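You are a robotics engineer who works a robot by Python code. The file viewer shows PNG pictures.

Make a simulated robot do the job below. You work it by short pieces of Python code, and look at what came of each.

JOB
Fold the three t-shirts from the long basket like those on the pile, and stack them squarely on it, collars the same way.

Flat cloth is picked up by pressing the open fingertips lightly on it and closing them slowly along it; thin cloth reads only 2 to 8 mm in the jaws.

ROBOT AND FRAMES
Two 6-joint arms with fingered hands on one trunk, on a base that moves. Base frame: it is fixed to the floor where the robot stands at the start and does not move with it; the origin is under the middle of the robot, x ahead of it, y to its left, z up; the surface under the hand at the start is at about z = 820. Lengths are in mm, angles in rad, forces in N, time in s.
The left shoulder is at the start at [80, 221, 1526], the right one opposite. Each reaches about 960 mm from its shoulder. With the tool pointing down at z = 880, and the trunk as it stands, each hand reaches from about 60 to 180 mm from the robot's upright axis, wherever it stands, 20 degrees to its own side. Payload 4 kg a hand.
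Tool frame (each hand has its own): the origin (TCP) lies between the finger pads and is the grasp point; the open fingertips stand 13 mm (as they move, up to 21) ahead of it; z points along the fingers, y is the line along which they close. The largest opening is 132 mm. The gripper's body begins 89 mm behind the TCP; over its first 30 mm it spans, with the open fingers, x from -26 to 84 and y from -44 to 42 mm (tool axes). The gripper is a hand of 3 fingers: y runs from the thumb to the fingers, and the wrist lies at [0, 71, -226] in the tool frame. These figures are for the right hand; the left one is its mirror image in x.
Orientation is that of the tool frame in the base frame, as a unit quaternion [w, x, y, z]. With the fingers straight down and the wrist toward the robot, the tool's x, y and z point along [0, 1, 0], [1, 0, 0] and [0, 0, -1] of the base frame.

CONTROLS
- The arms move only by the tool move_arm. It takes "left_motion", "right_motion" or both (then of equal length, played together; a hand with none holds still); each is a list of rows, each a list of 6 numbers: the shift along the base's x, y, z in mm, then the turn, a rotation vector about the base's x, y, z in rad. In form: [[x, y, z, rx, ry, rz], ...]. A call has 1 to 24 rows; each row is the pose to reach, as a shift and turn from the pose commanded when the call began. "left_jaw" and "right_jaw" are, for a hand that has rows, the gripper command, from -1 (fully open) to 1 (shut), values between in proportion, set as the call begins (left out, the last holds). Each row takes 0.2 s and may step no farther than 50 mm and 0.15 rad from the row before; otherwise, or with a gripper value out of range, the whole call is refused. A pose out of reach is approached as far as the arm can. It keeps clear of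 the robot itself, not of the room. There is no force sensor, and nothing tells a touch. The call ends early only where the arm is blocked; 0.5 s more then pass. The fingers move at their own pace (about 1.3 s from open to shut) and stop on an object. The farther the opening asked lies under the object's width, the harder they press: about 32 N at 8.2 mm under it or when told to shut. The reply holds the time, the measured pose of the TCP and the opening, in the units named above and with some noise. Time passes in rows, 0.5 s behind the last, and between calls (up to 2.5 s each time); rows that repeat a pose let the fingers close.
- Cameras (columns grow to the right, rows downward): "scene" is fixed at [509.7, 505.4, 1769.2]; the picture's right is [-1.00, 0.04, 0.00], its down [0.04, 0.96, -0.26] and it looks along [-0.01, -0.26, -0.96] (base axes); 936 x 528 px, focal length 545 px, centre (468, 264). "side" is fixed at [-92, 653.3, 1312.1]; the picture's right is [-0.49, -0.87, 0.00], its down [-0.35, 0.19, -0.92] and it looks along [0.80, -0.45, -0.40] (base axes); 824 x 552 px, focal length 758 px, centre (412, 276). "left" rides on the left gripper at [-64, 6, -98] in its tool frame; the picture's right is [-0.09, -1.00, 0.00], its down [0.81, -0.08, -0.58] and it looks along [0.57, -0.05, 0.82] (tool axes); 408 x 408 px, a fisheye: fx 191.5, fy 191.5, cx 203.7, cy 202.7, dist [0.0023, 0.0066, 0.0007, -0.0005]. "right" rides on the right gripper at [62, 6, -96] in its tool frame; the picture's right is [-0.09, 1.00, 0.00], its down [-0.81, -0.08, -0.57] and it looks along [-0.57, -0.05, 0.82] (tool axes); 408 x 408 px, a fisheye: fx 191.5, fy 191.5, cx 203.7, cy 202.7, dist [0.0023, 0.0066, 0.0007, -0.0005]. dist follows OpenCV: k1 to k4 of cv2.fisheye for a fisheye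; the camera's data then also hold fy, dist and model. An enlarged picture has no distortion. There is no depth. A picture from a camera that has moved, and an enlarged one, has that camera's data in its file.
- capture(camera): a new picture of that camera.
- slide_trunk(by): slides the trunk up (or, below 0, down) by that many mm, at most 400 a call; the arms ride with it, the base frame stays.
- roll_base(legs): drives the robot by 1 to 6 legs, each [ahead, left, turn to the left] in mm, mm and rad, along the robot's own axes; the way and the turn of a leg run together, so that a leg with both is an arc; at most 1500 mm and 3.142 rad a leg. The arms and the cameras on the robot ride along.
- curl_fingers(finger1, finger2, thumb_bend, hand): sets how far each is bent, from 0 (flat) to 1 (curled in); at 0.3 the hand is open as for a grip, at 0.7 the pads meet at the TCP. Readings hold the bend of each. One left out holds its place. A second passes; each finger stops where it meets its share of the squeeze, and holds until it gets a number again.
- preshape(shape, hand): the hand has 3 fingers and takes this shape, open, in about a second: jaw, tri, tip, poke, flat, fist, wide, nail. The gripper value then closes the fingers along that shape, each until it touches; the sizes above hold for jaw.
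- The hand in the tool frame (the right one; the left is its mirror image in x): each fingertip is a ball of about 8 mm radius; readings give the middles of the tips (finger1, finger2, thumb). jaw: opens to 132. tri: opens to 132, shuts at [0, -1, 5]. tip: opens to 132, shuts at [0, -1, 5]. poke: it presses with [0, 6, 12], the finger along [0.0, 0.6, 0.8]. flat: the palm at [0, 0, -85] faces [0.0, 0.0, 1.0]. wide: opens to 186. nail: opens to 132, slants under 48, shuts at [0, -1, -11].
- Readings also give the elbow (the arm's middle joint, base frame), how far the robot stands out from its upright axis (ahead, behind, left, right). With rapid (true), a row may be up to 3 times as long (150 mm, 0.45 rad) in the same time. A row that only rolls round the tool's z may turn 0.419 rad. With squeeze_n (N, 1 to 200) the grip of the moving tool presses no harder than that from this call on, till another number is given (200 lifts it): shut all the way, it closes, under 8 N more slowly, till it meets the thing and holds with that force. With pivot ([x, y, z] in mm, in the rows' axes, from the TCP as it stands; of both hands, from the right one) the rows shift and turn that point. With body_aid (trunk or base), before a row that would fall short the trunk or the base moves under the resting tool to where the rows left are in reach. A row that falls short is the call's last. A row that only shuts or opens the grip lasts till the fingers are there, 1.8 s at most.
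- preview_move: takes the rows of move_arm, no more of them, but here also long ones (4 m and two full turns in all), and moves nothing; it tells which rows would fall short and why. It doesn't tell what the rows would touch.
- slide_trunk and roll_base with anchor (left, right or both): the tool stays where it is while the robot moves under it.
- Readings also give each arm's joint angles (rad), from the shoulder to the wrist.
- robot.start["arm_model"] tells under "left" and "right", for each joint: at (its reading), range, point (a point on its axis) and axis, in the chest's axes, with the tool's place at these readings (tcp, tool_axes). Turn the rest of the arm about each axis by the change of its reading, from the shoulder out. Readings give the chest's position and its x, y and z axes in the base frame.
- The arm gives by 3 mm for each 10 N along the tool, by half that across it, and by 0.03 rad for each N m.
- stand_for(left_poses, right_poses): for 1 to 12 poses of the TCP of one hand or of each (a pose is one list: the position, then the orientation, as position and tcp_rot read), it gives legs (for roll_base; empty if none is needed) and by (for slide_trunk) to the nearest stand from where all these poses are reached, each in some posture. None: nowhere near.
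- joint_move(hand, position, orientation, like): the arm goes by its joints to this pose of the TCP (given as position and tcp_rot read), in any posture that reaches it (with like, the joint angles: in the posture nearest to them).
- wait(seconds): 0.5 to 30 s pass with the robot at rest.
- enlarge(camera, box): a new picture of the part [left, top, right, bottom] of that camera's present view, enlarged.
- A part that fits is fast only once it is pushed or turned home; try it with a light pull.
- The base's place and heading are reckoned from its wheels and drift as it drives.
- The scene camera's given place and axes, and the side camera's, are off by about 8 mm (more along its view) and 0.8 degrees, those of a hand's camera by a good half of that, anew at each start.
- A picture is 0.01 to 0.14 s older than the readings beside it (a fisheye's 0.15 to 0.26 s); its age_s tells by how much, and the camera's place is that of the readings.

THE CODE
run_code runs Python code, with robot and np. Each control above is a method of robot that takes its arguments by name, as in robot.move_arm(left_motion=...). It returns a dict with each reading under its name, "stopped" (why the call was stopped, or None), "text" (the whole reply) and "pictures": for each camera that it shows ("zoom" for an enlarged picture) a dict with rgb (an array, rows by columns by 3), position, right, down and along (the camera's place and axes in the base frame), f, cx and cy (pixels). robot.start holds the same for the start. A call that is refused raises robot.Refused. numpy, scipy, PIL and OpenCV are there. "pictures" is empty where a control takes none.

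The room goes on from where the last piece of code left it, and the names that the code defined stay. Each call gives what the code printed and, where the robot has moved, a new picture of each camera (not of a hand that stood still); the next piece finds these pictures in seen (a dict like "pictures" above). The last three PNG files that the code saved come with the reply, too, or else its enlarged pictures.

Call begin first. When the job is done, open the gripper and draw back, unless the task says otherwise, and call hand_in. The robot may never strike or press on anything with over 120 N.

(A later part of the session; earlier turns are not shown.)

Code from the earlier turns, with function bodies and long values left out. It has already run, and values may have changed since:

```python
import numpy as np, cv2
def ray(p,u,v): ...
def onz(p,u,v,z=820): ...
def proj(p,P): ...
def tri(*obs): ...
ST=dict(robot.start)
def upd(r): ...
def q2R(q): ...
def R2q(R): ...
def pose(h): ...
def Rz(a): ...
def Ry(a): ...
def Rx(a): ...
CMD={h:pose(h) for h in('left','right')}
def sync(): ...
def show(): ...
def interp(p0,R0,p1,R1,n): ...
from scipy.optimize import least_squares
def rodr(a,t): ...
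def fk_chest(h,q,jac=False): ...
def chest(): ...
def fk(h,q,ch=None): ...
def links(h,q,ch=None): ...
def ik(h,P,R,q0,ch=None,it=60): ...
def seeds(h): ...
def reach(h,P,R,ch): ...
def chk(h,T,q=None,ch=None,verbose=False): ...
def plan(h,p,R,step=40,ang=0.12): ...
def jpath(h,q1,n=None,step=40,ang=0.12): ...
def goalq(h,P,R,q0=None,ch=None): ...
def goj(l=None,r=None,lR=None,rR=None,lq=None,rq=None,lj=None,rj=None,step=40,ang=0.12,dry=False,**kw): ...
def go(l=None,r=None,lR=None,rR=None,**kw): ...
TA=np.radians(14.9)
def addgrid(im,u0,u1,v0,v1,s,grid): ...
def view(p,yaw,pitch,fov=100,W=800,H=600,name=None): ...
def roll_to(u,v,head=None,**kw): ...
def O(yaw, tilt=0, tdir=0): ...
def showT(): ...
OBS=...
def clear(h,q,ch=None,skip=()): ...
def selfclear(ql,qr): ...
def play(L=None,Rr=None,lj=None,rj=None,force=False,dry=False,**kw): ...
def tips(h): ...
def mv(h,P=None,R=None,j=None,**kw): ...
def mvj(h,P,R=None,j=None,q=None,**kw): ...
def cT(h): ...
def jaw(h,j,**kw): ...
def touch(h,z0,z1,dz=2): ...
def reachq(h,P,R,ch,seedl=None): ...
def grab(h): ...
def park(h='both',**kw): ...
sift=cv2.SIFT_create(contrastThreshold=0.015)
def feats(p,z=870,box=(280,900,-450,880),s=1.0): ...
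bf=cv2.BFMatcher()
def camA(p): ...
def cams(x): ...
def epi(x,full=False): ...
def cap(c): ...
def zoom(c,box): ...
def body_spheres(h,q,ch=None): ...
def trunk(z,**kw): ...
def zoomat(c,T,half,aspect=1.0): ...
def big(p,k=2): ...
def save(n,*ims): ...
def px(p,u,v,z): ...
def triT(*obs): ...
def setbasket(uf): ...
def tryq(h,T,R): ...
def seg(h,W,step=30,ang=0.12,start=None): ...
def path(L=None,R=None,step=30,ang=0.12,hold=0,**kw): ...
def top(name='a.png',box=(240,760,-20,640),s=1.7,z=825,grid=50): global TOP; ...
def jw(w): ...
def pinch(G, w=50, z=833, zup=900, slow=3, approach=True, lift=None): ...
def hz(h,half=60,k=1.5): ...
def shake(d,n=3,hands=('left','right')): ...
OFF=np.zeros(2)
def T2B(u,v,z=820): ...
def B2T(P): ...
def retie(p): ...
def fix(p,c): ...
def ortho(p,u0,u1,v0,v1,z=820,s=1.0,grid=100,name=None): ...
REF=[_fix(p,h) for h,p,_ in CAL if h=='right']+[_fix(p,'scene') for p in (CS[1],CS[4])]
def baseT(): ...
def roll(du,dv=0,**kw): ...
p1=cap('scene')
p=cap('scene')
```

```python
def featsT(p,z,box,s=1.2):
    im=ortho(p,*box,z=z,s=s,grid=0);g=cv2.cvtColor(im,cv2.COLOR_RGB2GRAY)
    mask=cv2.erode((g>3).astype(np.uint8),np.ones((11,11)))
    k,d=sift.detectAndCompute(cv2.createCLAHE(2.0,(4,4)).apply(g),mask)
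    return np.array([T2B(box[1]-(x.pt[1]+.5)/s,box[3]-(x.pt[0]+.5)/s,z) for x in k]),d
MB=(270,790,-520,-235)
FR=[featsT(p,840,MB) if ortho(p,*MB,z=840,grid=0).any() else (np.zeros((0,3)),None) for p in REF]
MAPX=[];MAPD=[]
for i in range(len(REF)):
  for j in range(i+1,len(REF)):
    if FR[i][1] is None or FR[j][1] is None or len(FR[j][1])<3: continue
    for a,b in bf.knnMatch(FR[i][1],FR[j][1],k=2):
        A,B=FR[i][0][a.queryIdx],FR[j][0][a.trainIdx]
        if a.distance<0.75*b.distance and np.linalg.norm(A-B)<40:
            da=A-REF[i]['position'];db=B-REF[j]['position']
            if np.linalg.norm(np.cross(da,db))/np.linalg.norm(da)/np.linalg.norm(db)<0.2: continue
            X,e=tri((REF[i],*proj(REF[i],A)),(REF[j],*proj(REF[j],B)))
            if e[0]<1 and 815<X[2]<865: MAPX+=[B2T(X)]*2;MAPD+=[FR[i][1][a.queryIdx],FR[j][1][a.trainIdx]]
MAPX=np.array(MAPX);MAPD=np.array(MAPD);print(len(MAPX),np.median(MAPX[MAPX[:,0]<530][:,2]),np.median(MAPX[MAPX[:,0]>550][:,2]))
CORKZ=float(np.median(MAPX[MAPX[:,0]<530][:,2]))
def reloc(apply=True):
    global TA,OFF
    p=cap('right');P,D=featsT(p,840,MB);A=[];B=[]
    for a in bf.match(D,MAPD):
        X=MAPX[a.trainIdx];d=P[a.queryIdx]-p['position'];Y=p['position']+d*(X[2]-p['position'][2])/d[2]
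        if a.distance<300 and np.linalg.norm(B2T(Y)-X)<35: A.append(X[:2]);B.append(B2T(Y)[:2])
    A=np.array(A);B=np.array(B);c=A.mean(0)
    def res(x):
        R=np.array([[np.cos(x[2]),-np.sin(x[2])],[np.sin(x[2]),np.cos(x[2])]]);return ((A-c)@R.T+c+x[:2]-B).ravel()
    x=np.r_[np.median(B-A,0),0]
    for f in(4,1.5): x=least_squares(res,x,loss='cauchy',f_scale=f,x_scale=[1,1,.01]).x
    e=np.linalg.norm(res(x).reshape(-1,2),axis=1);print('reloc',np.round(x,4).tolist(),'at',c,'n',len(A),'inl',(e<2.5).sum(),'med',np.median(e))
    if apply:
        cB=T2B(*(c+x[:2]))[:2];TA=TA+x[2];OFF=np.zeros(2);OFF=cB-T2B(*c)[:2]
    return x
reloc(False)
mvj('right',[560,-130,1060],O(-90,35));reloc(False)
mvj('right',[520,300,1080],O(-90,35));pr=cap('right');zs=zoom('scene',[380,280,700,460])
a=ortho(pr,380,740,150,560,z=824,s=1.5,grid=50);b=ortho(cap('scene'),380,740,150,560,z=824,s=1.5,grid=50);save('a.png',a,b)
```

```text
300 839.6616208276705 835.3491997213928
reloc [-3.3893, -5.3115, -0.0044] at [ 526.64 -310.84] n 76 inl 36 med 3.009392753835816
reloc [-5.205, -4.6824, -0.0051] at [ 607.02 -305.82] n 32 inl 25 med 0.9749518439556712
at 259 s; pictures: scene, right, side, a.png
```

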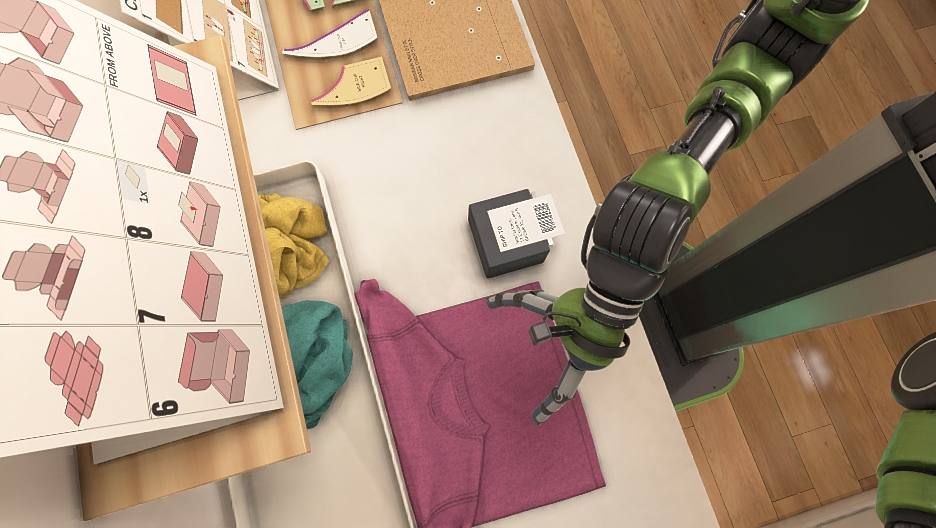

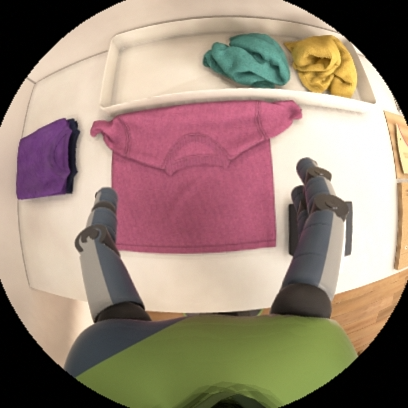

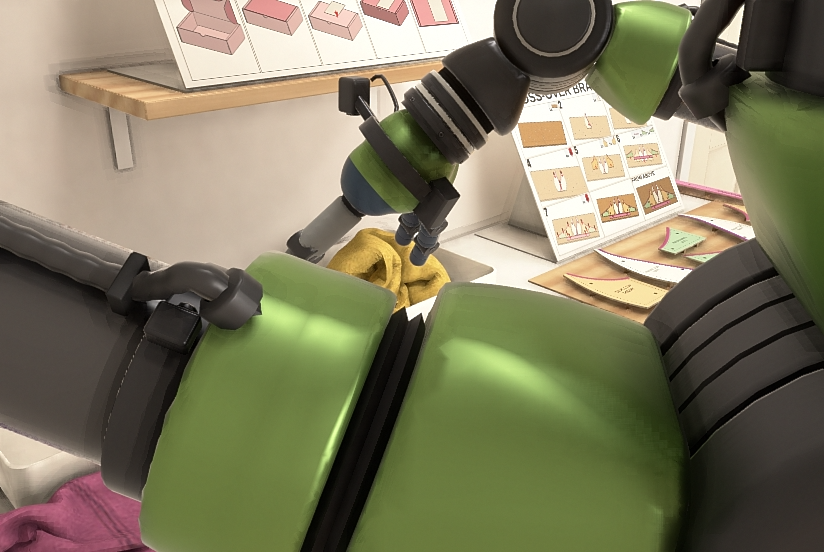

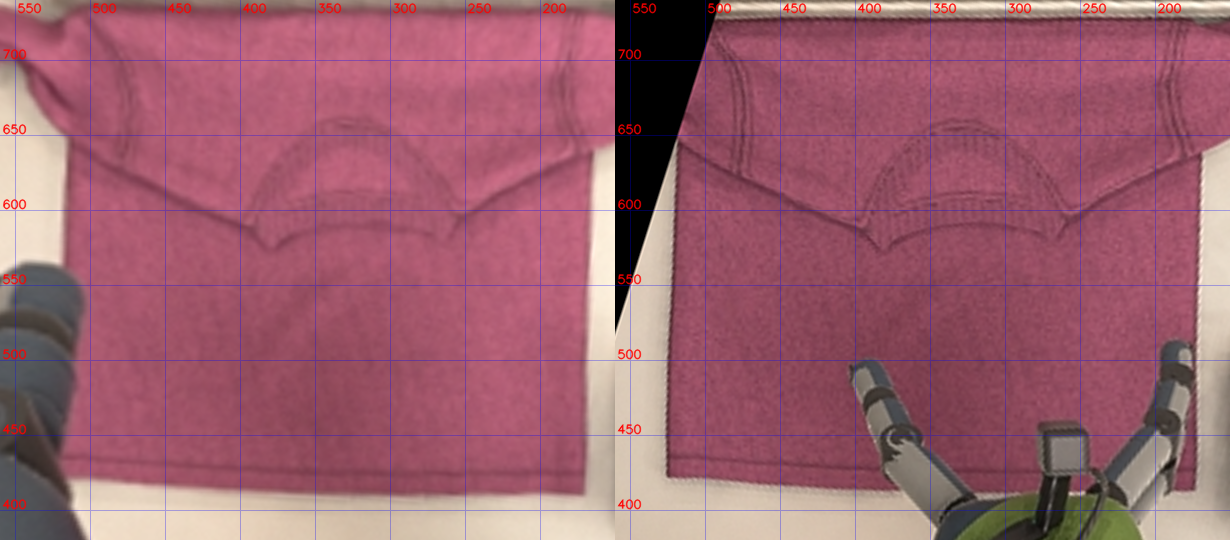

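```python
def RL():
    mvj('right',[560,-130,1060],O(-90,35),step=48,ang=.14);upd(robot.wait(seconds=0.5));return reloc(True)
RL()
OBS['printer']=([368,15,819],[500,143,884]);OBS['label']=([335,25,876],[460,105,890])
pinch({'right':(428,203,O(-158,0)),'left':(437,500,O(158,0))},w=46,z=833,zup=930,lift=14)
save('a.png',hz('left',90,1.3),hz('right',90,1.3))
```

```text
reloc [-3.2419, -5.1283, -0.0066] at [ 605.14 -306.14] n 35 inl 20 med 1.7862525257491664
Traceback (most recent call last):
  File "code44", line 6, in <module>
    pinch({'right':(428,203,O(-158,0)),'left':(437,500,O(158,0))},w=46,z=833,zup=930,lift=14)
    ~~~~~^^^^^^^^^^^^^^^^^^^^^^^^^^^^^^^^^^^^^^^^^^^^^^^^^^^^^^^^^^^^^^^^^^^^^^^^^^^^^^^^^^^^
  File "code35", line 9, in pinch
    goj(**a)
    ~~~^^^^^
  File "code7", line 8, in goj
    if e>5e-3: raise Exception(f'{h} unreachable {e} {q}')
               ^^^^^^^^^^^^^^^^^^^^^^^^^^^^^^^^^^^^^^^^^^^
Exception: right unreachable 0.2643219727772474 [-0.47 -0.28  0.    1.82 -0.07 -0.84  3.  ]
at 263 s; pictures: scene, right, side
```

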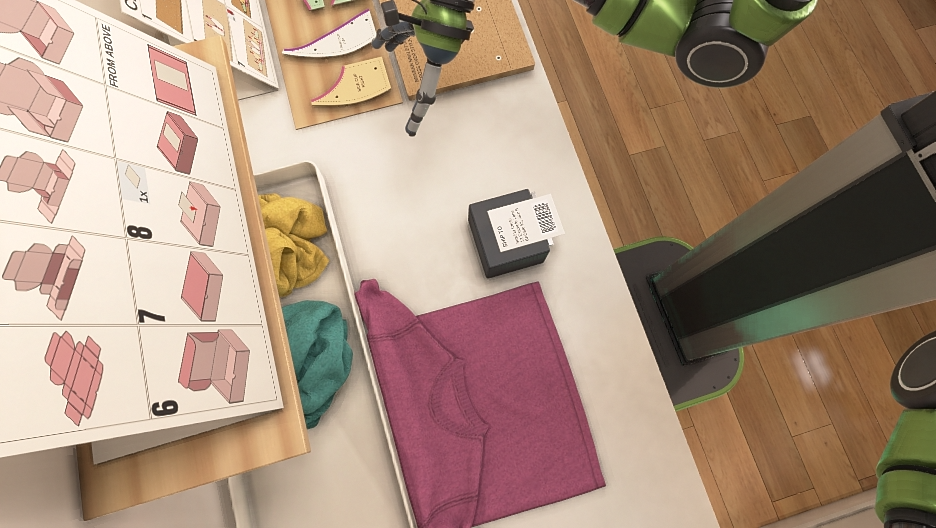

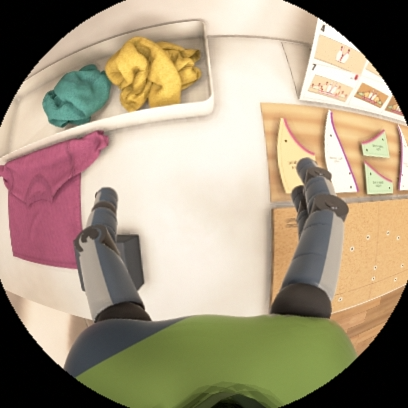

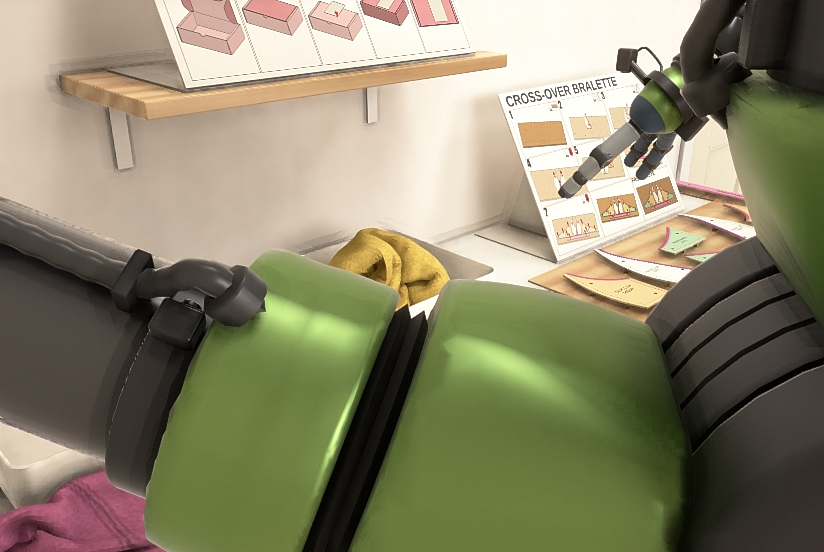

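```python
def goalq(h,P,R,q0=None,ch=None):
    qc=np.array(ST[h+'_joint angles'] if q0 is None else q0,float)
    q,e,m=ik(h,P,R,qc,ch,it=80)
    if e<3e-3 and q[5]<0: return q,e,m
    best=(q,e,m);bd=1e9
    for s in([0,0.2,0,1.5,0.6,-1.5,1.5],[0,0.2,0,1.5,-0.6,-1.5,-1.5],[0,0.4,0,1.1,0,-1.5,0],[0,0,0,1.6,0.2,-1,2.7],[0,0,0,1.6,-0.2,-1,-2.7]):
        q,e,m=ik(h,P,R,s,ch,it=40)
        if e<3e-3 and q[5]<0 and np.abs(q-qc).sum()<bd: best=(q,e,m);bd=np.abs(q-qc).sum()
    return best
def yaws(h,T,tilt=0,tdir=0,ch=None):
    s=''
    for y in range(-180,180,22):
        q,e,m=goalq(h,T2B(*T),O(y,tilt,tdir),ch=ch)
        if e<3e-3 and q[5]<0: s+='%d:%.2f(%.1f) '%(y,m,q[6])
    print(h,T,tilt,s)
yaws('right',[430,208,833]);yaws('right',[270,208,845]);yaws('left',[437,500,833]);yaws('left',[275,500,845])
pinch({'right':(430,208,O(-128,0)),'left':(438,494,O(128,0))},w=46,z=833,zup=930,lift=14)
save('a.png',hz('left',90,1.3),hz('right',90,1.3))
```

```text
right [430, 208, 833] 0 -180:0.76(-2.2) -158:0.04(-3.0) -136:0.51(2.5) -114:1.00(1.9) -92:0.87(1.6) -70:0.62(1.3) -48:0.42(1.0) -26:0.26(0.7) -4:0.16(0.4) 18:0.11(0.1) 40:0.12(-0.2) 62:0.18(-0.5) 84:0.29(-0.8) 106:0.46(-1.1) 128:0.68(-1.4) 150:0.93(-1.7) 172:0.95(-2.1) 
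right [270, 208, 845] 0 -180:0.68(-1.7) -158:0.64(-2.1) -114:0.63(2.3) -92:0.67(1.8) -70:0.73(1.4) -48:0.52(1.2) -26:0.32(0.9) -4:0.17(0.7) 18:0.07(0.4) 40:0.02(0.1) 62:0.04(-0.2) 84:0.11(-0.5) 106:0.23(-0.8) 128:0.40(-1.0) 150:0.63(-1.3) 172:0.71(-1.6) 
left [437, 500, 833] 0 -158:0.65(-2.4) -136:0.94(-1.9) -114:0.81(-1.5) -92:0.57(-1.2) -70:0.37(-1.0) -48:0.22(-0.7) -26:0.13(-0.4) -4:0.09(-0.1) 18:0.10(0.2) 40:0.17(0.6) 62:0.30(0.8) 84:0.48(1.1) 106:0.71(1.4) 128:0.96(1.7) 150:0.89(2.1) 172:0.21(2.8) 
left [275, 500, 845] 0 -158:0.50(-2.0) -136:0.55(-1.6) -114:0.61(-1.3) -92:0.49(-1.0) -70:0.31(-0.8) -48:0.18(-0.6) -26:0.09(-0.3) -4:0.05(-0.1) 18:0.07(0.2) 40:0.13(0.5) 62:0.24(0.7) 84:0.40(0.9) 106:0.60(1.2) 128:0.58(1.4) 150:0.52(1.8) 172:0.49(2.5) 
right down [431.9 207.5 835.6] tipz [822.2 822.6 823.9]
left down [439.1 493.6 834.6] tipz [821.5 821.8 823.1]
right w 0.0 [[11.6, 7.8, 5.9], [-12.4, 7.2, 7.6], [-0.4, -9.4, 4.4]]
left w 0.0 [[-12.0, 5.5, 5.2], [12.1, 6.9, 5.8], [0.9, -7.3, 4.6]]
right w 0.0 [[11.8, 4.0, 4.6], [-12.8, 3.6, 4.5], [0.6, -5.9, 2.9]]
left w 0.0 [[-12.2, -3.3, 1.4], [12.1, 2.1, 3.4], [0.3, 0.9, 0.1]]
at 274 s; pictures: scene, right, left, side, a.png
```

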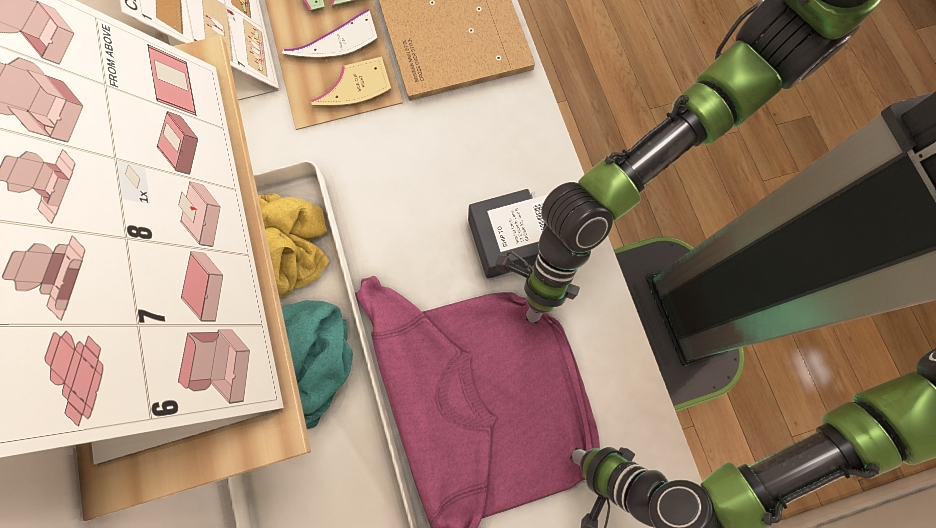

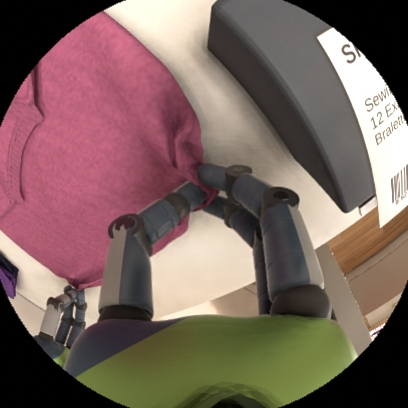

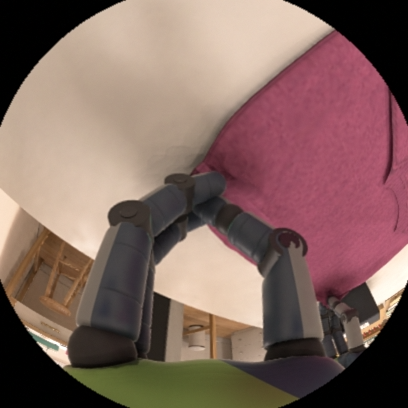

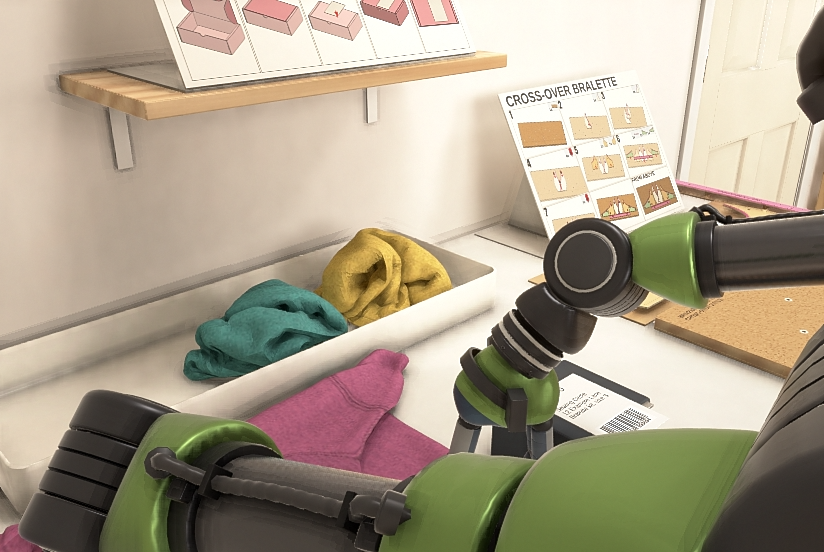

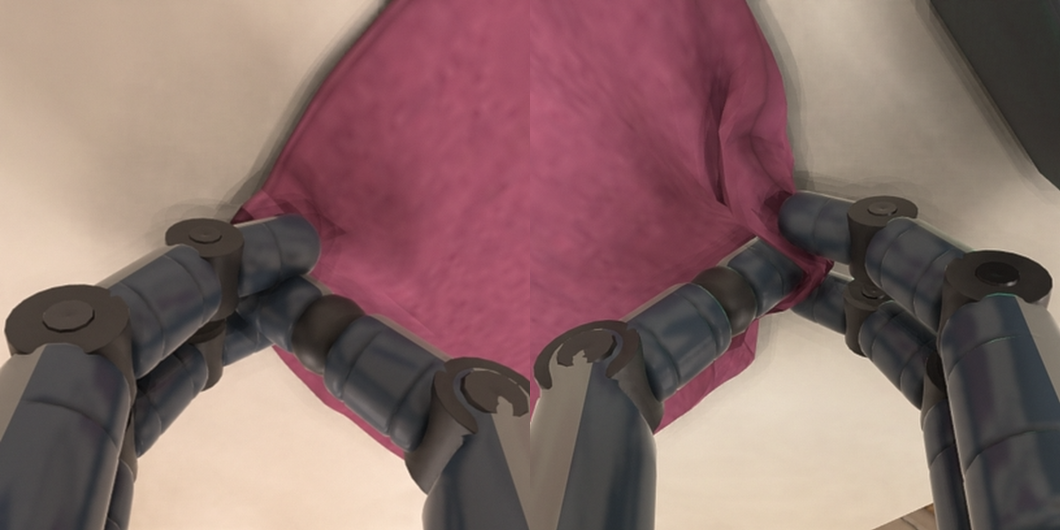

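```python
jaw('left',jw(46))
mv('left',[440,500,930],O(100,15))
z=zoomat('left',[440,500,826],60)
save('a.png',ortho(z,360,520,420,580,z=826,s=4,grid=20))
```

```text
at 277 s; pictures: scene, left, side, a.png
```

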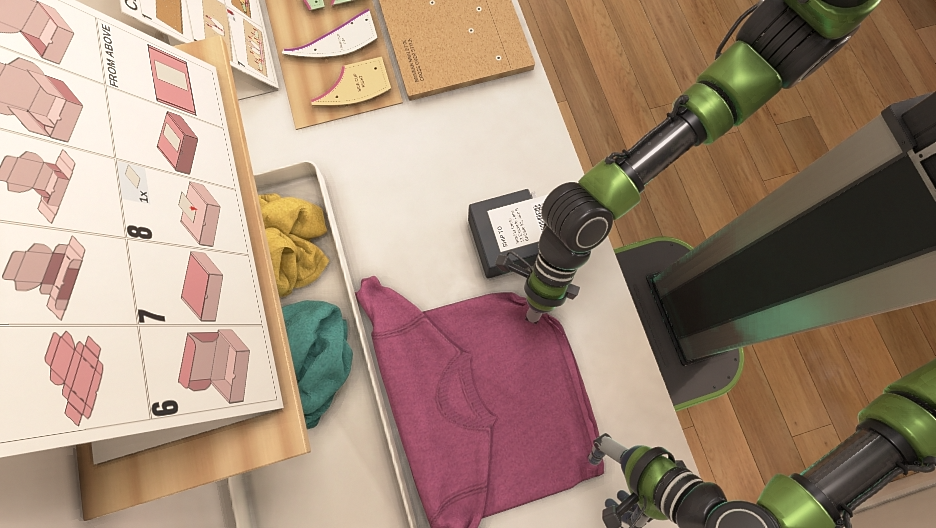

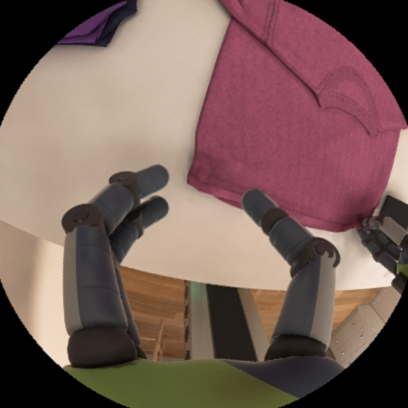

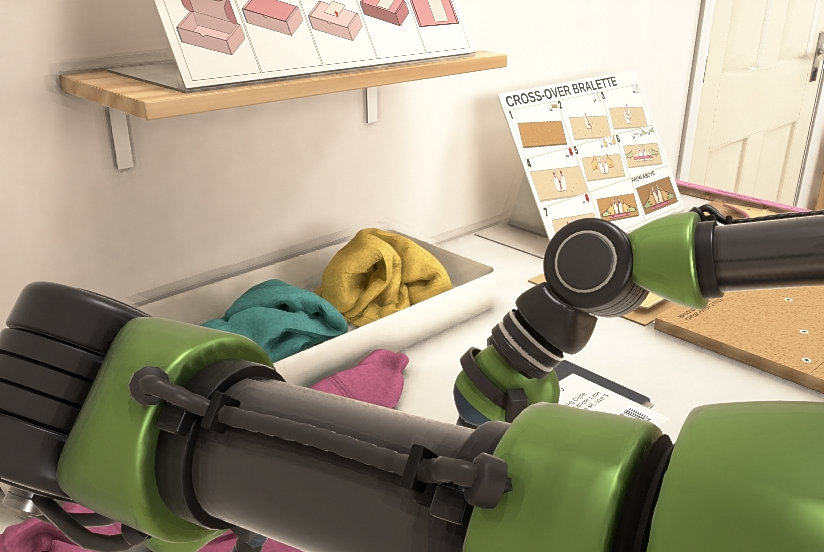

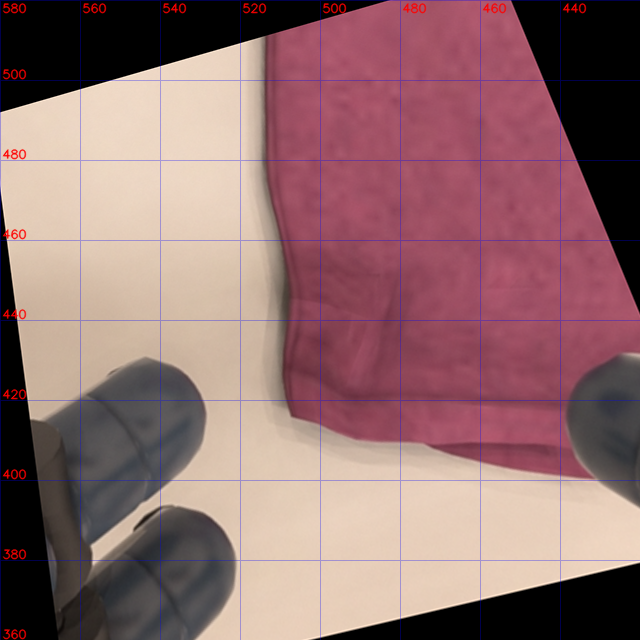

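```python
def pinch2(G,w=40,z=833,zup=900,n=4,anchor=-1.0,approach=True,lift=None,verbose=True):
    # G: {hand:(u,v,R)}: (u,v) is the middle between the open tips. anchor -1: thumb stays put, +1: fingers stay put, 0: both move
    g=lambda a,h: a[h] if isinstance(a,dict) else a
    if approach:
        a={}
        for h,(u,v,R) in G.items():
            k=h[0];a[k]=T2B(u,v,g(zup,h));a[k+'R']=R;a[k+'j']=jw(g(w,h))
        goj(step=45,ang=0.14,**a)
    W={h:[([u,v,g(z,h)+18],R)] for h,(u,v,R) in G.items()}
    path(W.get('left'),W.get('right'),step=30,hold=1)
    for h in G:
        e=pose(h)[0]-CMD[h][0]
        if np.linalg.norm(e)<8: CMD[h]=(CMD[h][0]+e,CMD[h][1])
    W={h:[([u,v,g(z,h)],R)] for h,(u,v,R) in G.items()}
    path(W.get('left'),W.get('right'),step=7)
    if verbose:
        for h in G: print(h,'down',np.round(B2T(pose(h)[0]),1),'tipz',np.round(tips(h)[:,2]-8,1))
    for i in range(1,n+1):
        T={};J={}
        for h,(u,v,R) in G.items():
            y=R.as_matrix()[:,1].copy();y[2]=0;y/=np.linalg.norm(y)
            T[h]=[(T2B(u,v,g(z,h))+y*g(anchor,h)*g(w,h)/2*i/n,R)];J[h]=jw(g(w,h)*(1-i/n))
        play(T.get('left'),T.get('right'),J.get('left'),J.get('right'))
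    upd(robot.wait(seconds=0.6))
    if lift:
        W={h:[(cT(h)+[0,0,lift],)] for h in G}
        path(W.get('left'),W.get('right'),step=10)
    if verbose:
        for h in G: print(h,'w',ST[h+'_grip_width'],ST[h+'_fingertips'],'at',np.round(cT(h)))
pinch2({'left':(436,490,O(90,0))},w=40,z=833,lift=16)
save('a.png',hz('left',80,1.5))
```

```text
left down [436.4 489.2 835.7] tipz [822.7 822.1 823. ]
left w 9.3 [[-11.6, 7.3, 2.7], [12.1, 6.1, 2.4], [-0.2, -6.9, 0.7]] at [436. 470. 849.]
at 286 s; pictures: scene, left, side, a.png
```

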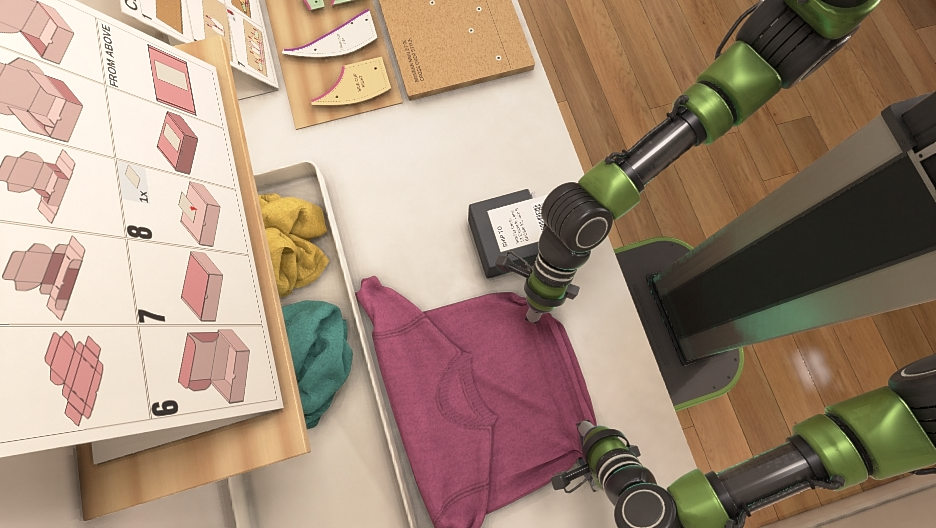

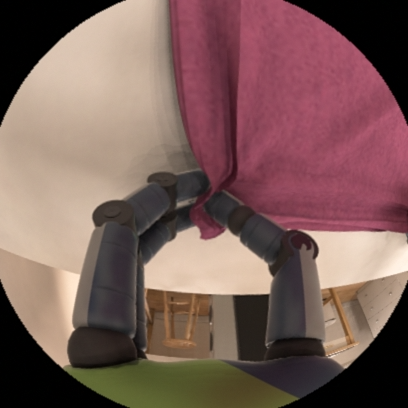

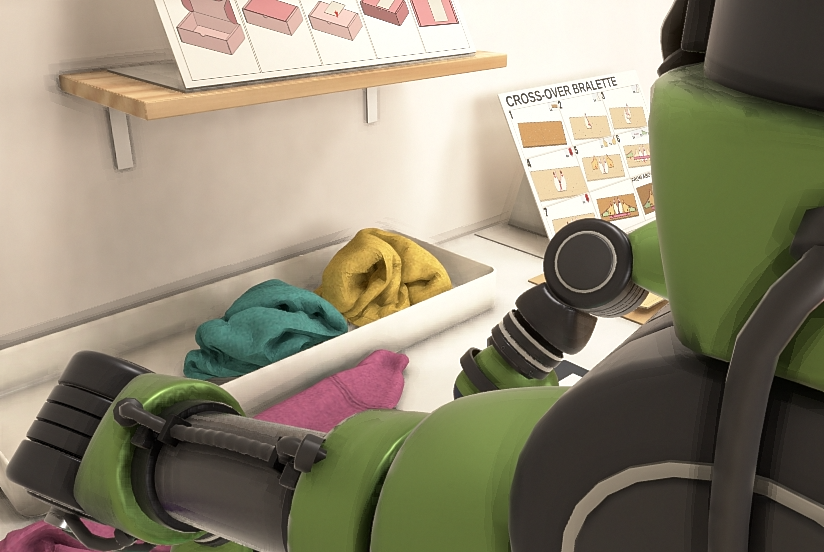

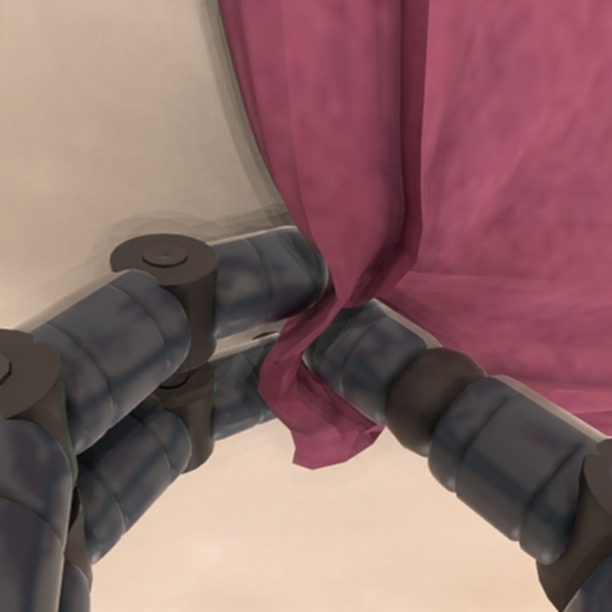

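```python
def release(H,w=45,up=60,n=2,anchor=-1.0):
    # open with the thumb staying put, then rise
    P={h:CMD[h] for h in H}
    for i in range(1,n+1):
        T={};J={}
        for h in H:
            p,R=P[h];y=R.as_matrix()[:,1].copy();y[2]=0;y/=np.linalg.norm(y)
            a=anchor[h] if isinstance(anchor,dict) else anchor
            T[h]=[(p-y*a*w/2*i/n,R)];J[h]=jw(w*i/n)
        play(T.get('left'),T.get('right'),J.get('left'),J.get('right'))
    W={h:[(cT(h)+[0,0,up],)] for h in H};path(W.get('left'),W.get('right'),step=20)
path(L=[([360,480,848],O(95,0)),([284,482,843],O(100,0))],R=[([355,205,848],O(-112,0)),([279,203,843],O(-100,0))],step=15)
release(['left','right'],w=40,up=70)
park();top(box=(230,760,20,640),s=1.7);
```

```text
OFF left 20.623901173726168 0.004941515068679389
clock: 291.1
left_position: [157.9, 538.6, 843.5]
left_tcp_rot: [0.0, -0.21, 0.978, 0.0]
left_grip_width: 38.0
left_shape: jaw
left_bend: [0.58, 0.58, 0.59]
left_fingertips: [[-11.6, 28.0, 5.5], [12.4, 27.2, 6.1], [0.5, -29.2, 4.9]]
left_joint angles: [0.339, -0.48, 0.0, 1.676, 0.7, -1.393, 1.203]
left_elbow: [-122.8, 431.5, 1227.9]
left hand out of reach, approached as far as the arm can: row 1 (row 1: the arm would meet the robot's body; short by 10.0 mm and 0.0 rad)
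right_position: [222.2, 246.6, 843.3]
right_tcp_rot: [0.001, 0.999, 0.041, -0.001]
right_grip_width: 37.7
right_shape: jaw
rig
OFF left 67.10432176842266 0.0
OFF right 52.4110675334895 6.133173666733497e-19
clock: 291.9
left_position: [158.6, 538.9, 846.4]
left_tcp_rot: [0.0, -0.21, 0.978, 0.0]
left_grip_width: 38.1
left_shape: jaw
left_bend: [0.58, 0.58, 0.58]
left_fingertips: [[-11.6, 28.0, 5.5], [12.4, 27.2, 6.1], [0.5, -29.2, 4.9]]
left_joint angles: [0.34, -0.485, 0.0, 1.691, 0.698, -1.401, 1.206]
left_elbow: [-126.6, 431.8, 1230.6]
left hand out of reach, approached as far as the arm can: row 1 (row 1: the arm would meet the robot's body; short by 14.0 mm and 0.0 rad)
right_position: [221.2, 246.2, 860.9]
right_tcp_rot: [0.001, 0.999, 0.041, -0.001]
right_grip_width: 38.1
right_shape: jaw
r
OFF left 356.8384516527032 0.6092300170742477
OFF right 435.6607459946424 0.6206274570096748
clock: 293.0
left_position: [184.1, 562.5, 861.9]
left_tcp_rot: [0.026, -0.218, 0.975, 0.015]
left_grip_width: 38.1
left_shape: jaw
left_bend: [0.58, 0.58, 0.58]
left_fingertips: [[-11.6, 28.0, 5.5], [12.4, 27.2, 6.1], [0.5, -29.2, 4.9]]
left_joint angles: [0.358, -0.457, 0.0, 1.728, 0.689, -1.401, 1.213]
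left_elbow: [-113.6, 433.0, 1225.0]
left hand out of reach, approached as far as the arm can: row 2 (row 2: the arm would meet the robot's body; short by 25.0 mm and 0.035 rad)
right_position: [291.4, 241.2, 887.2]
right_tcp_rot: [-0.008, 0.999, 0.015, 0.046]
right_grip_width: 38.1
right_shap
at 293 s; pictures: scene, right, left, side, a.png
```

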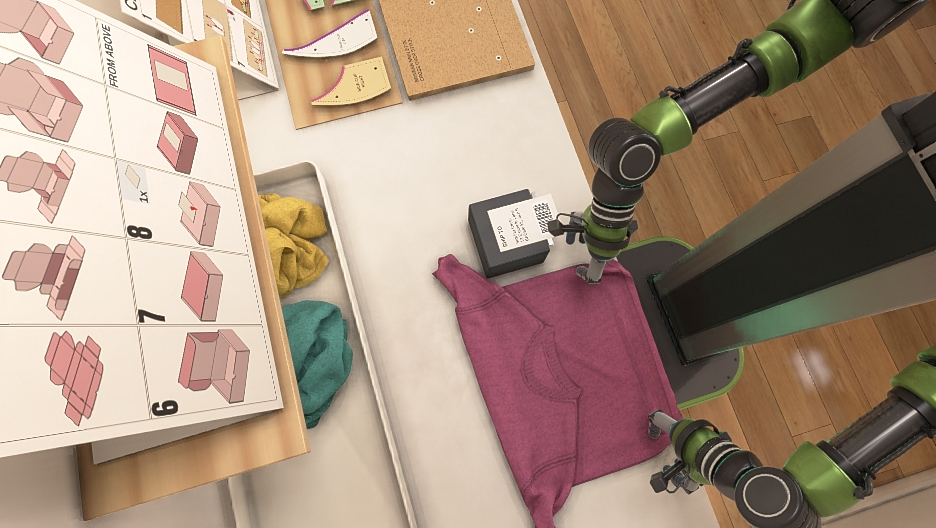

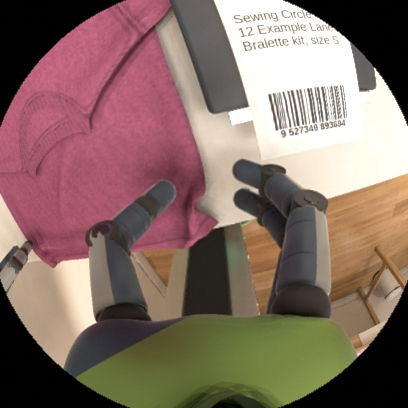

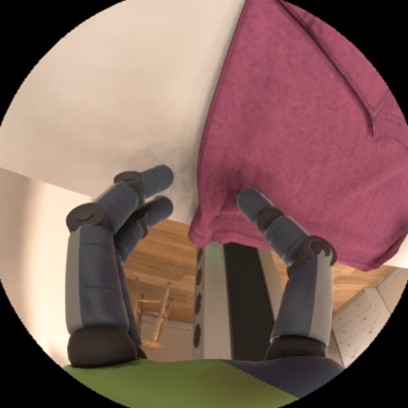

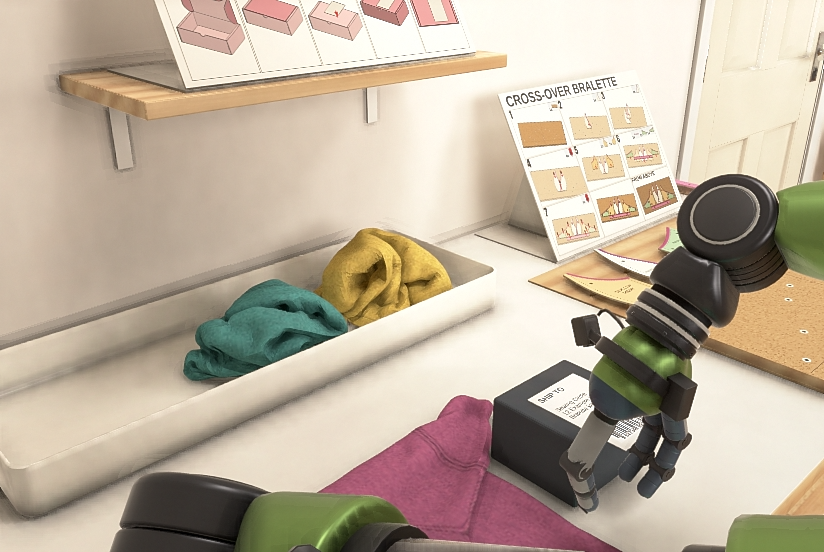

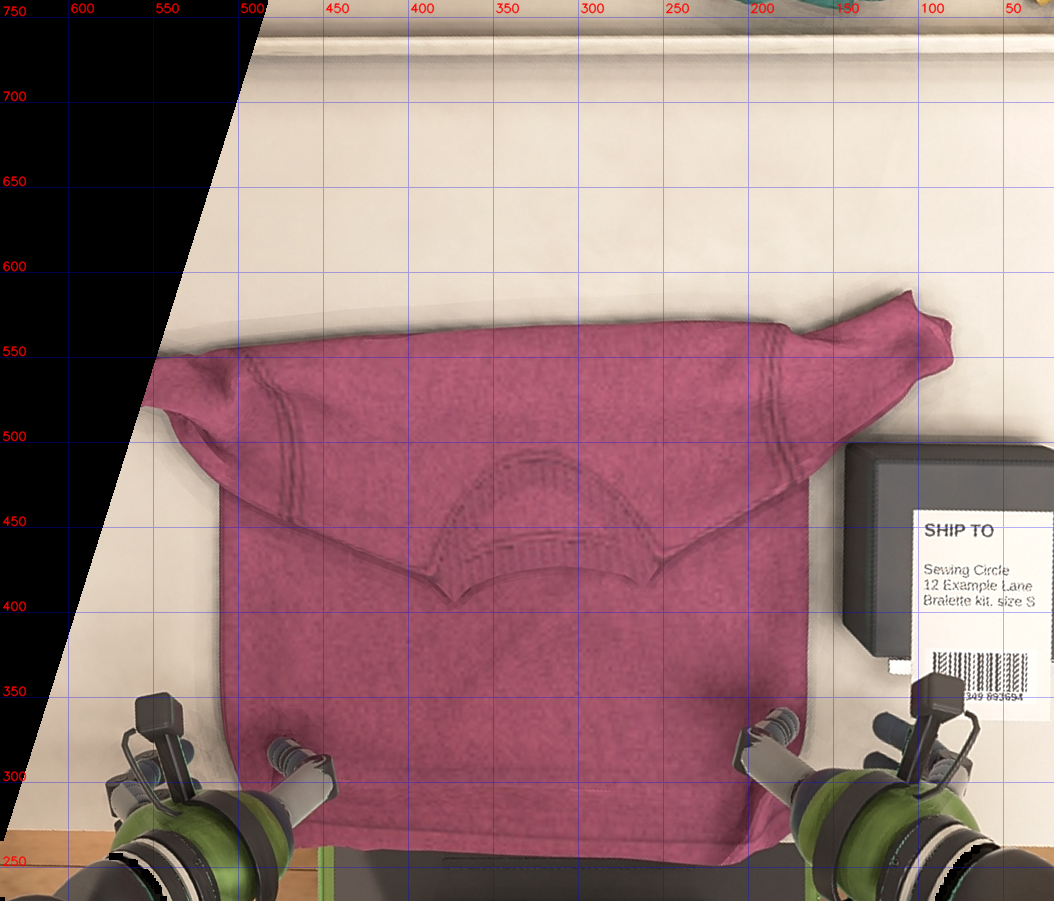

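```python
sync();showT()
print(robot.preview_move(left_motion=[[0,0,30,0,0,0],[0,0,60,0,0,0]]))
print(robot.preview_move(right_motion=[[0,0,30,0,0,0],[0,0,60,0,0,0]]))
path(R=[(cT('right')+[0,10,70],)],step=20)
path(L=[(cT('left')+[50,0,30],),(cT('left')+[80,0,90],)],step=20)
showT()
```

```text
left T [320.4, 499.5, 861.9] w 38.1 j [0.36, -0.46, 0.0, 1.73, 0.69, -1.4, 1.21]
right T [343.8, 161.6, 887.2] w 38.1 j [-0.2, -0.47, 0.0, 1.81, 0.71, -1.04, 1.69]
baseT [ 42.1 278.1] 0.256 chestz 1579.4 t 293.0
{'stopped': None, 'text': "left hand would fall short: row 1, 2 (row 1: the arm would meet the robot's body; short by 30.0 mm and 0.0 rad; no clear posture reaches the last pose from here; it does with the base 71.0 mm ahead and 71.0 to the left; it does with the tool turned by [-0.244, -0.105, -0.017] rad about the base axes; with body_aid the robot looks for a place from which the rows are in reach)\nleft fingertips at the last pose, as now bent (base frame): [[183.0, 592.0, 916.0], [161.0, 582.0, 915.0], [196.0, 535.0, 916.0]]", 'left hand would fall short': "row 1, 2 (row 1: the arm would meet the robot's body; short by 30.0 mm and 0.0 rad; no clear posture reaches the last pose from here; it does with the base 71.0 mm ahead and 71.0 to the left; it does with the tool turned by [-0.244, -0.105, -0.017] rad about the base axes; with body_aid the robot looks for a place from which the rows are in reach)", 'left fingertips at the last pose, as now bent (base frame)': [[183.0, 592.0, 916.0], [161.0, 582.0, 915.0], [196.0, 535.0, 916.0]], 'pictures': {}}
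{'stopped': None, 'text': 'every row is in reach\nright fingertips at the last pose, as now bent (base frame): [[304.0, 213.0, 942.0], [280.0, 213.0, 940.0], [290.0, 270.0, 943.0]]', 'every row is in reach': '', 'right fingertips at the last pose, as now bent (base frame)': [[304.0, 213.0, 942.0], [280.0, 213.0, 940.0], [290.0, 270.0, 943.0]], 'pictures': {}}
left T [400.2, 498.9, 951.5] w 38.1 j [0.25, -0.32, 0.0, 1.91, 0.68, -1.58, 1.5]
right T [343.7, 172.0, 957.0] w 38.1 j [-0.26, -0.52, 0.0, 2.04, 0.64, -1.16, 1.87]
baseT [ 42.1 278.1] 0.256 chestz 1579.7 t 296.1
at 296 s; pictures: scene, right, left, side
```

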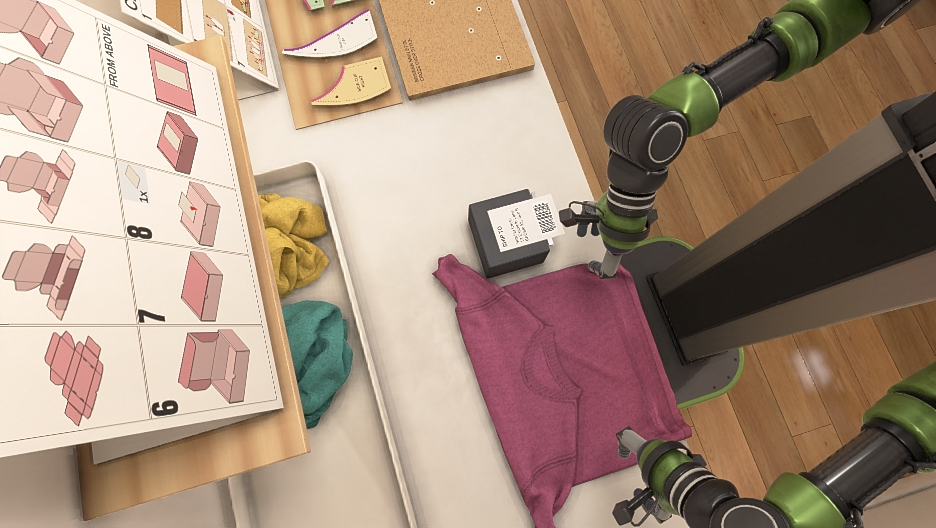

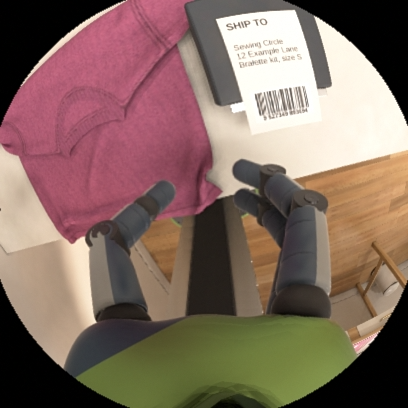

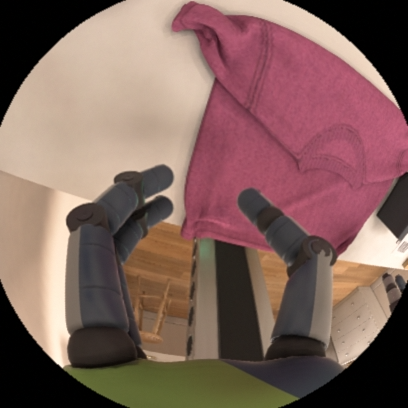

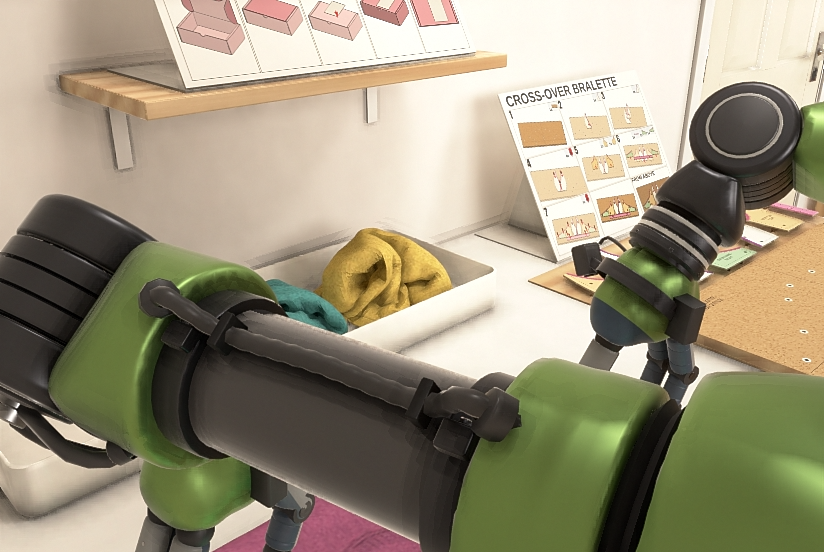

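```python
class Halt(Exception): pass
def _play(L=None,Rr=None,lj=None,rj=None,**kw):
    n=len(L or Rr); r=None
    for s in range(0,n,24):
        a={};jj={}
        for h,T,j in(('left',L,lj),('right',Rr,rj)):
            if T is None: continue
            p0,R0=CMD[h]
            a[h+'_motion']=[[float(x) for x in list(p-p0)+list((R*R0.inv()).as_rotvec())] for p,R in T[s:s+24]]
            if j is not None and s==0: jj[h+'_jaw']=j
        pv=robot.preview_move(**a)
        if 'every row is in reach' not in pv: raise Halt('preview (chunk %d): '%s+pv['text'][:330])
        r=upd(robot.move_arm(**a,**jj,**kw));bad=''
        for h,T in(('left',L),('right',Rr)):
            if T is None: continue
            CMD[h]=T[s:s+24][-1]
            e=np.linalg.norm(pose(h)[0]-CMD[h][0]); ea=(pose(h)[1]*CMD[h][1].inv()).magnitude()
            if e>12 or ea>0.1: bad+=f'{h} off {e:.0f} {ea:.2f} '
        if r.get('stopped') or bad:
            sync(); raise Halt(bad+str(r.get('stopped'))+' '.join(l for l in r['text'].split('\n') if 'reach' in l or 'block' in l))
    return r
def clear(h,q,ch=None,skip=()):
    w=(1e9,None,None);P,R=fk(h,q,ch);o=ST[h+'_grip_width']/2
    S=body_spheres(h,q,ch);nb=len(S)
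    S=S+[('tip',P+R@[0,sg*(o+8),4],12) for sg in(1,-1)]+[('knuckle',P+R@[0,sg*(40+o*0.35),-45],20) for sg in(1,-1)]
    for i,(n,c,rad) in enumerate(S):
        t=B2T(c)
        for k,(lo,hi) in OBS.items():
            if k in skip or (i>=nb and k=='table'): continue
            d=np.linalg.norm(np.maximum(0,np.maximum(np.array(lo)-t,t-np.array(hi))))-rad
            if d<w[0]: w=(round(float(d)),n,k)
    e=fk_chest(h,q,True)[2][2]
    d=np.hypot(max(0,e[0]+40),max(0,abs(e[1])-96))-80
    if d<w[0] and d<5: w=(round(float(d)),'elbow','column')
    return w
path(R=[([420,190,1000],O(-80,15))],step=30)
pinch2({'left':(464,436,O(68,0))},w=36,z=837,anchor=0,lift=35,zup=890)
save('a.png',hz('left',100,1.5),big(zoomat('right',[450,430,840],50),1.5))
```

```text
left down [466.  434.3 838.6] tipz [825.8 826.1 826.7]
left w 4.6 [[-12.0, 5.5, 3.8], [12.2, 6.2, 4.3], [-0.1, -5.2, 0.4]] at [464. 436. 872.]
at 308 s; pictures: scene, right, left, side, a.png
```

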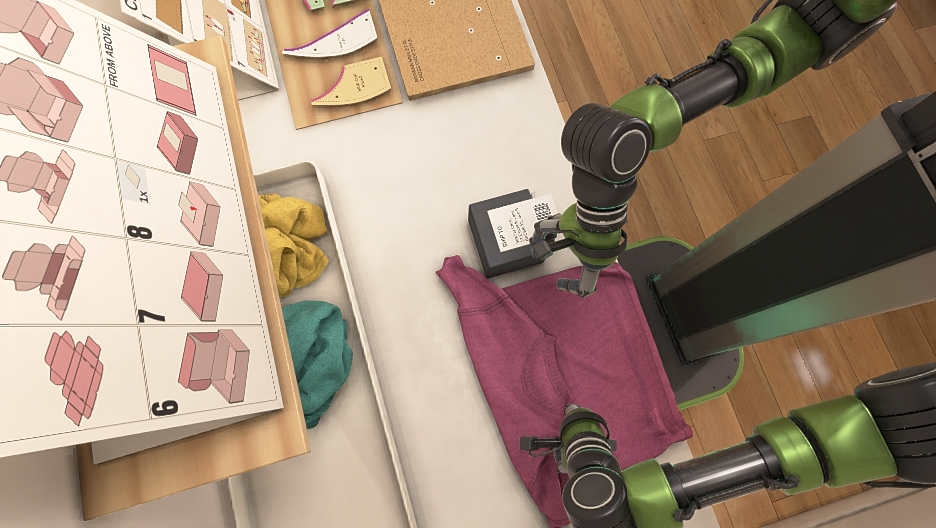

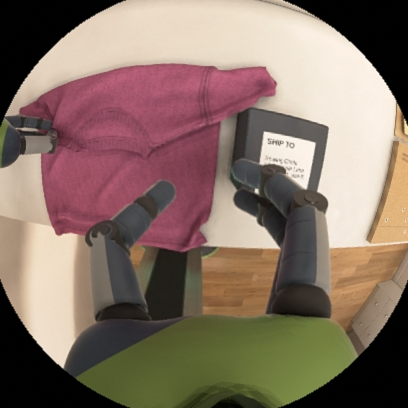

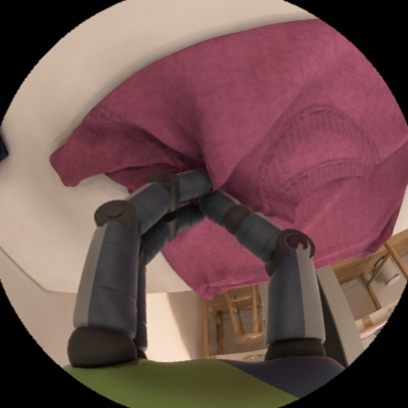

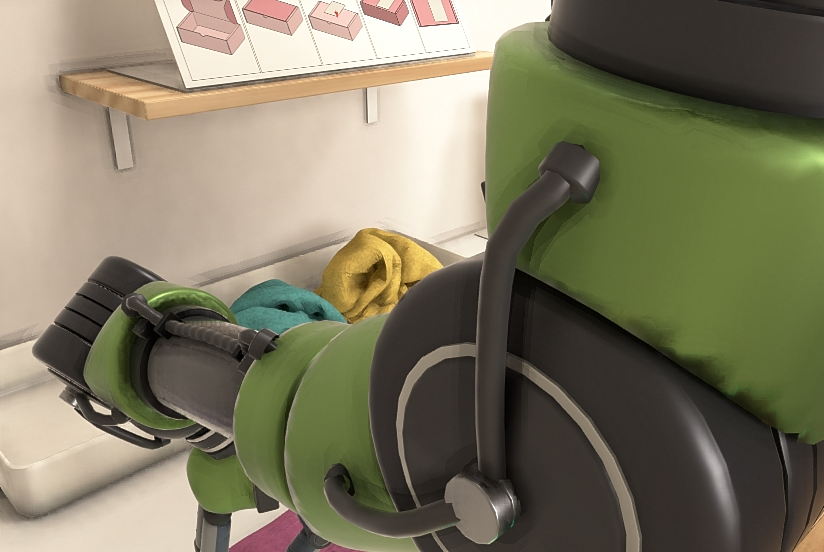

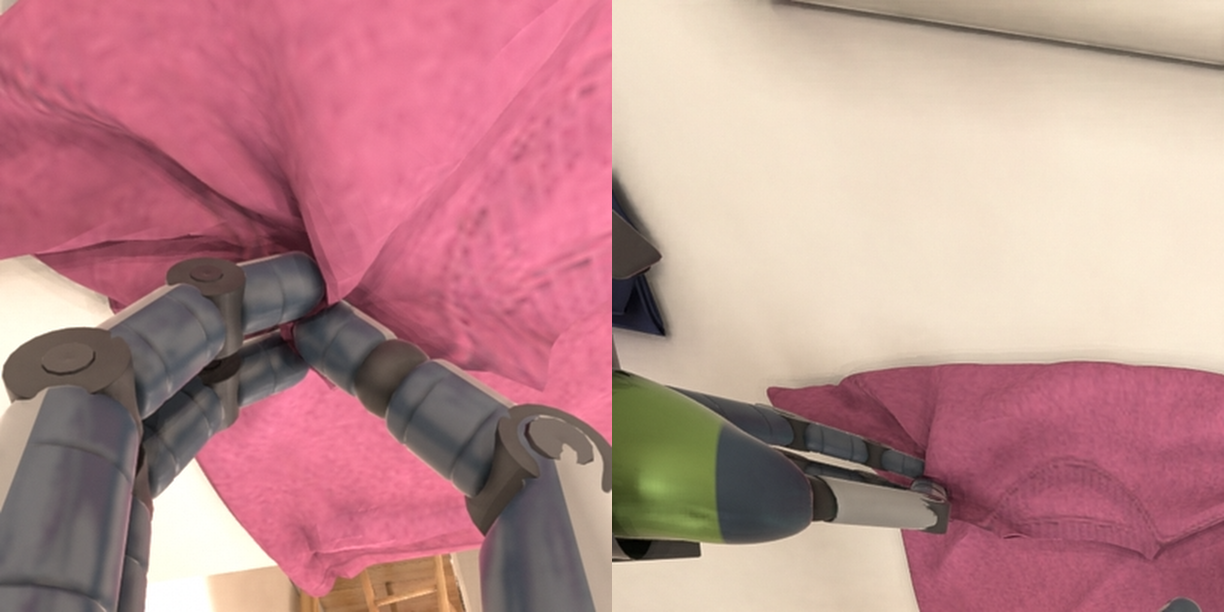

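```python
p=cap('right');print(B2T(onz(p,150,158,830)),B2T(onz(p,207,128,830)))
ortho(p,380,620,100,400,z=830,s=2.5,grid=20,name='a.png')
```

```text
[417.66 271.42 830.  ] [468.67 186.62 830.  ]
at 308 s; pictures: a.png
```

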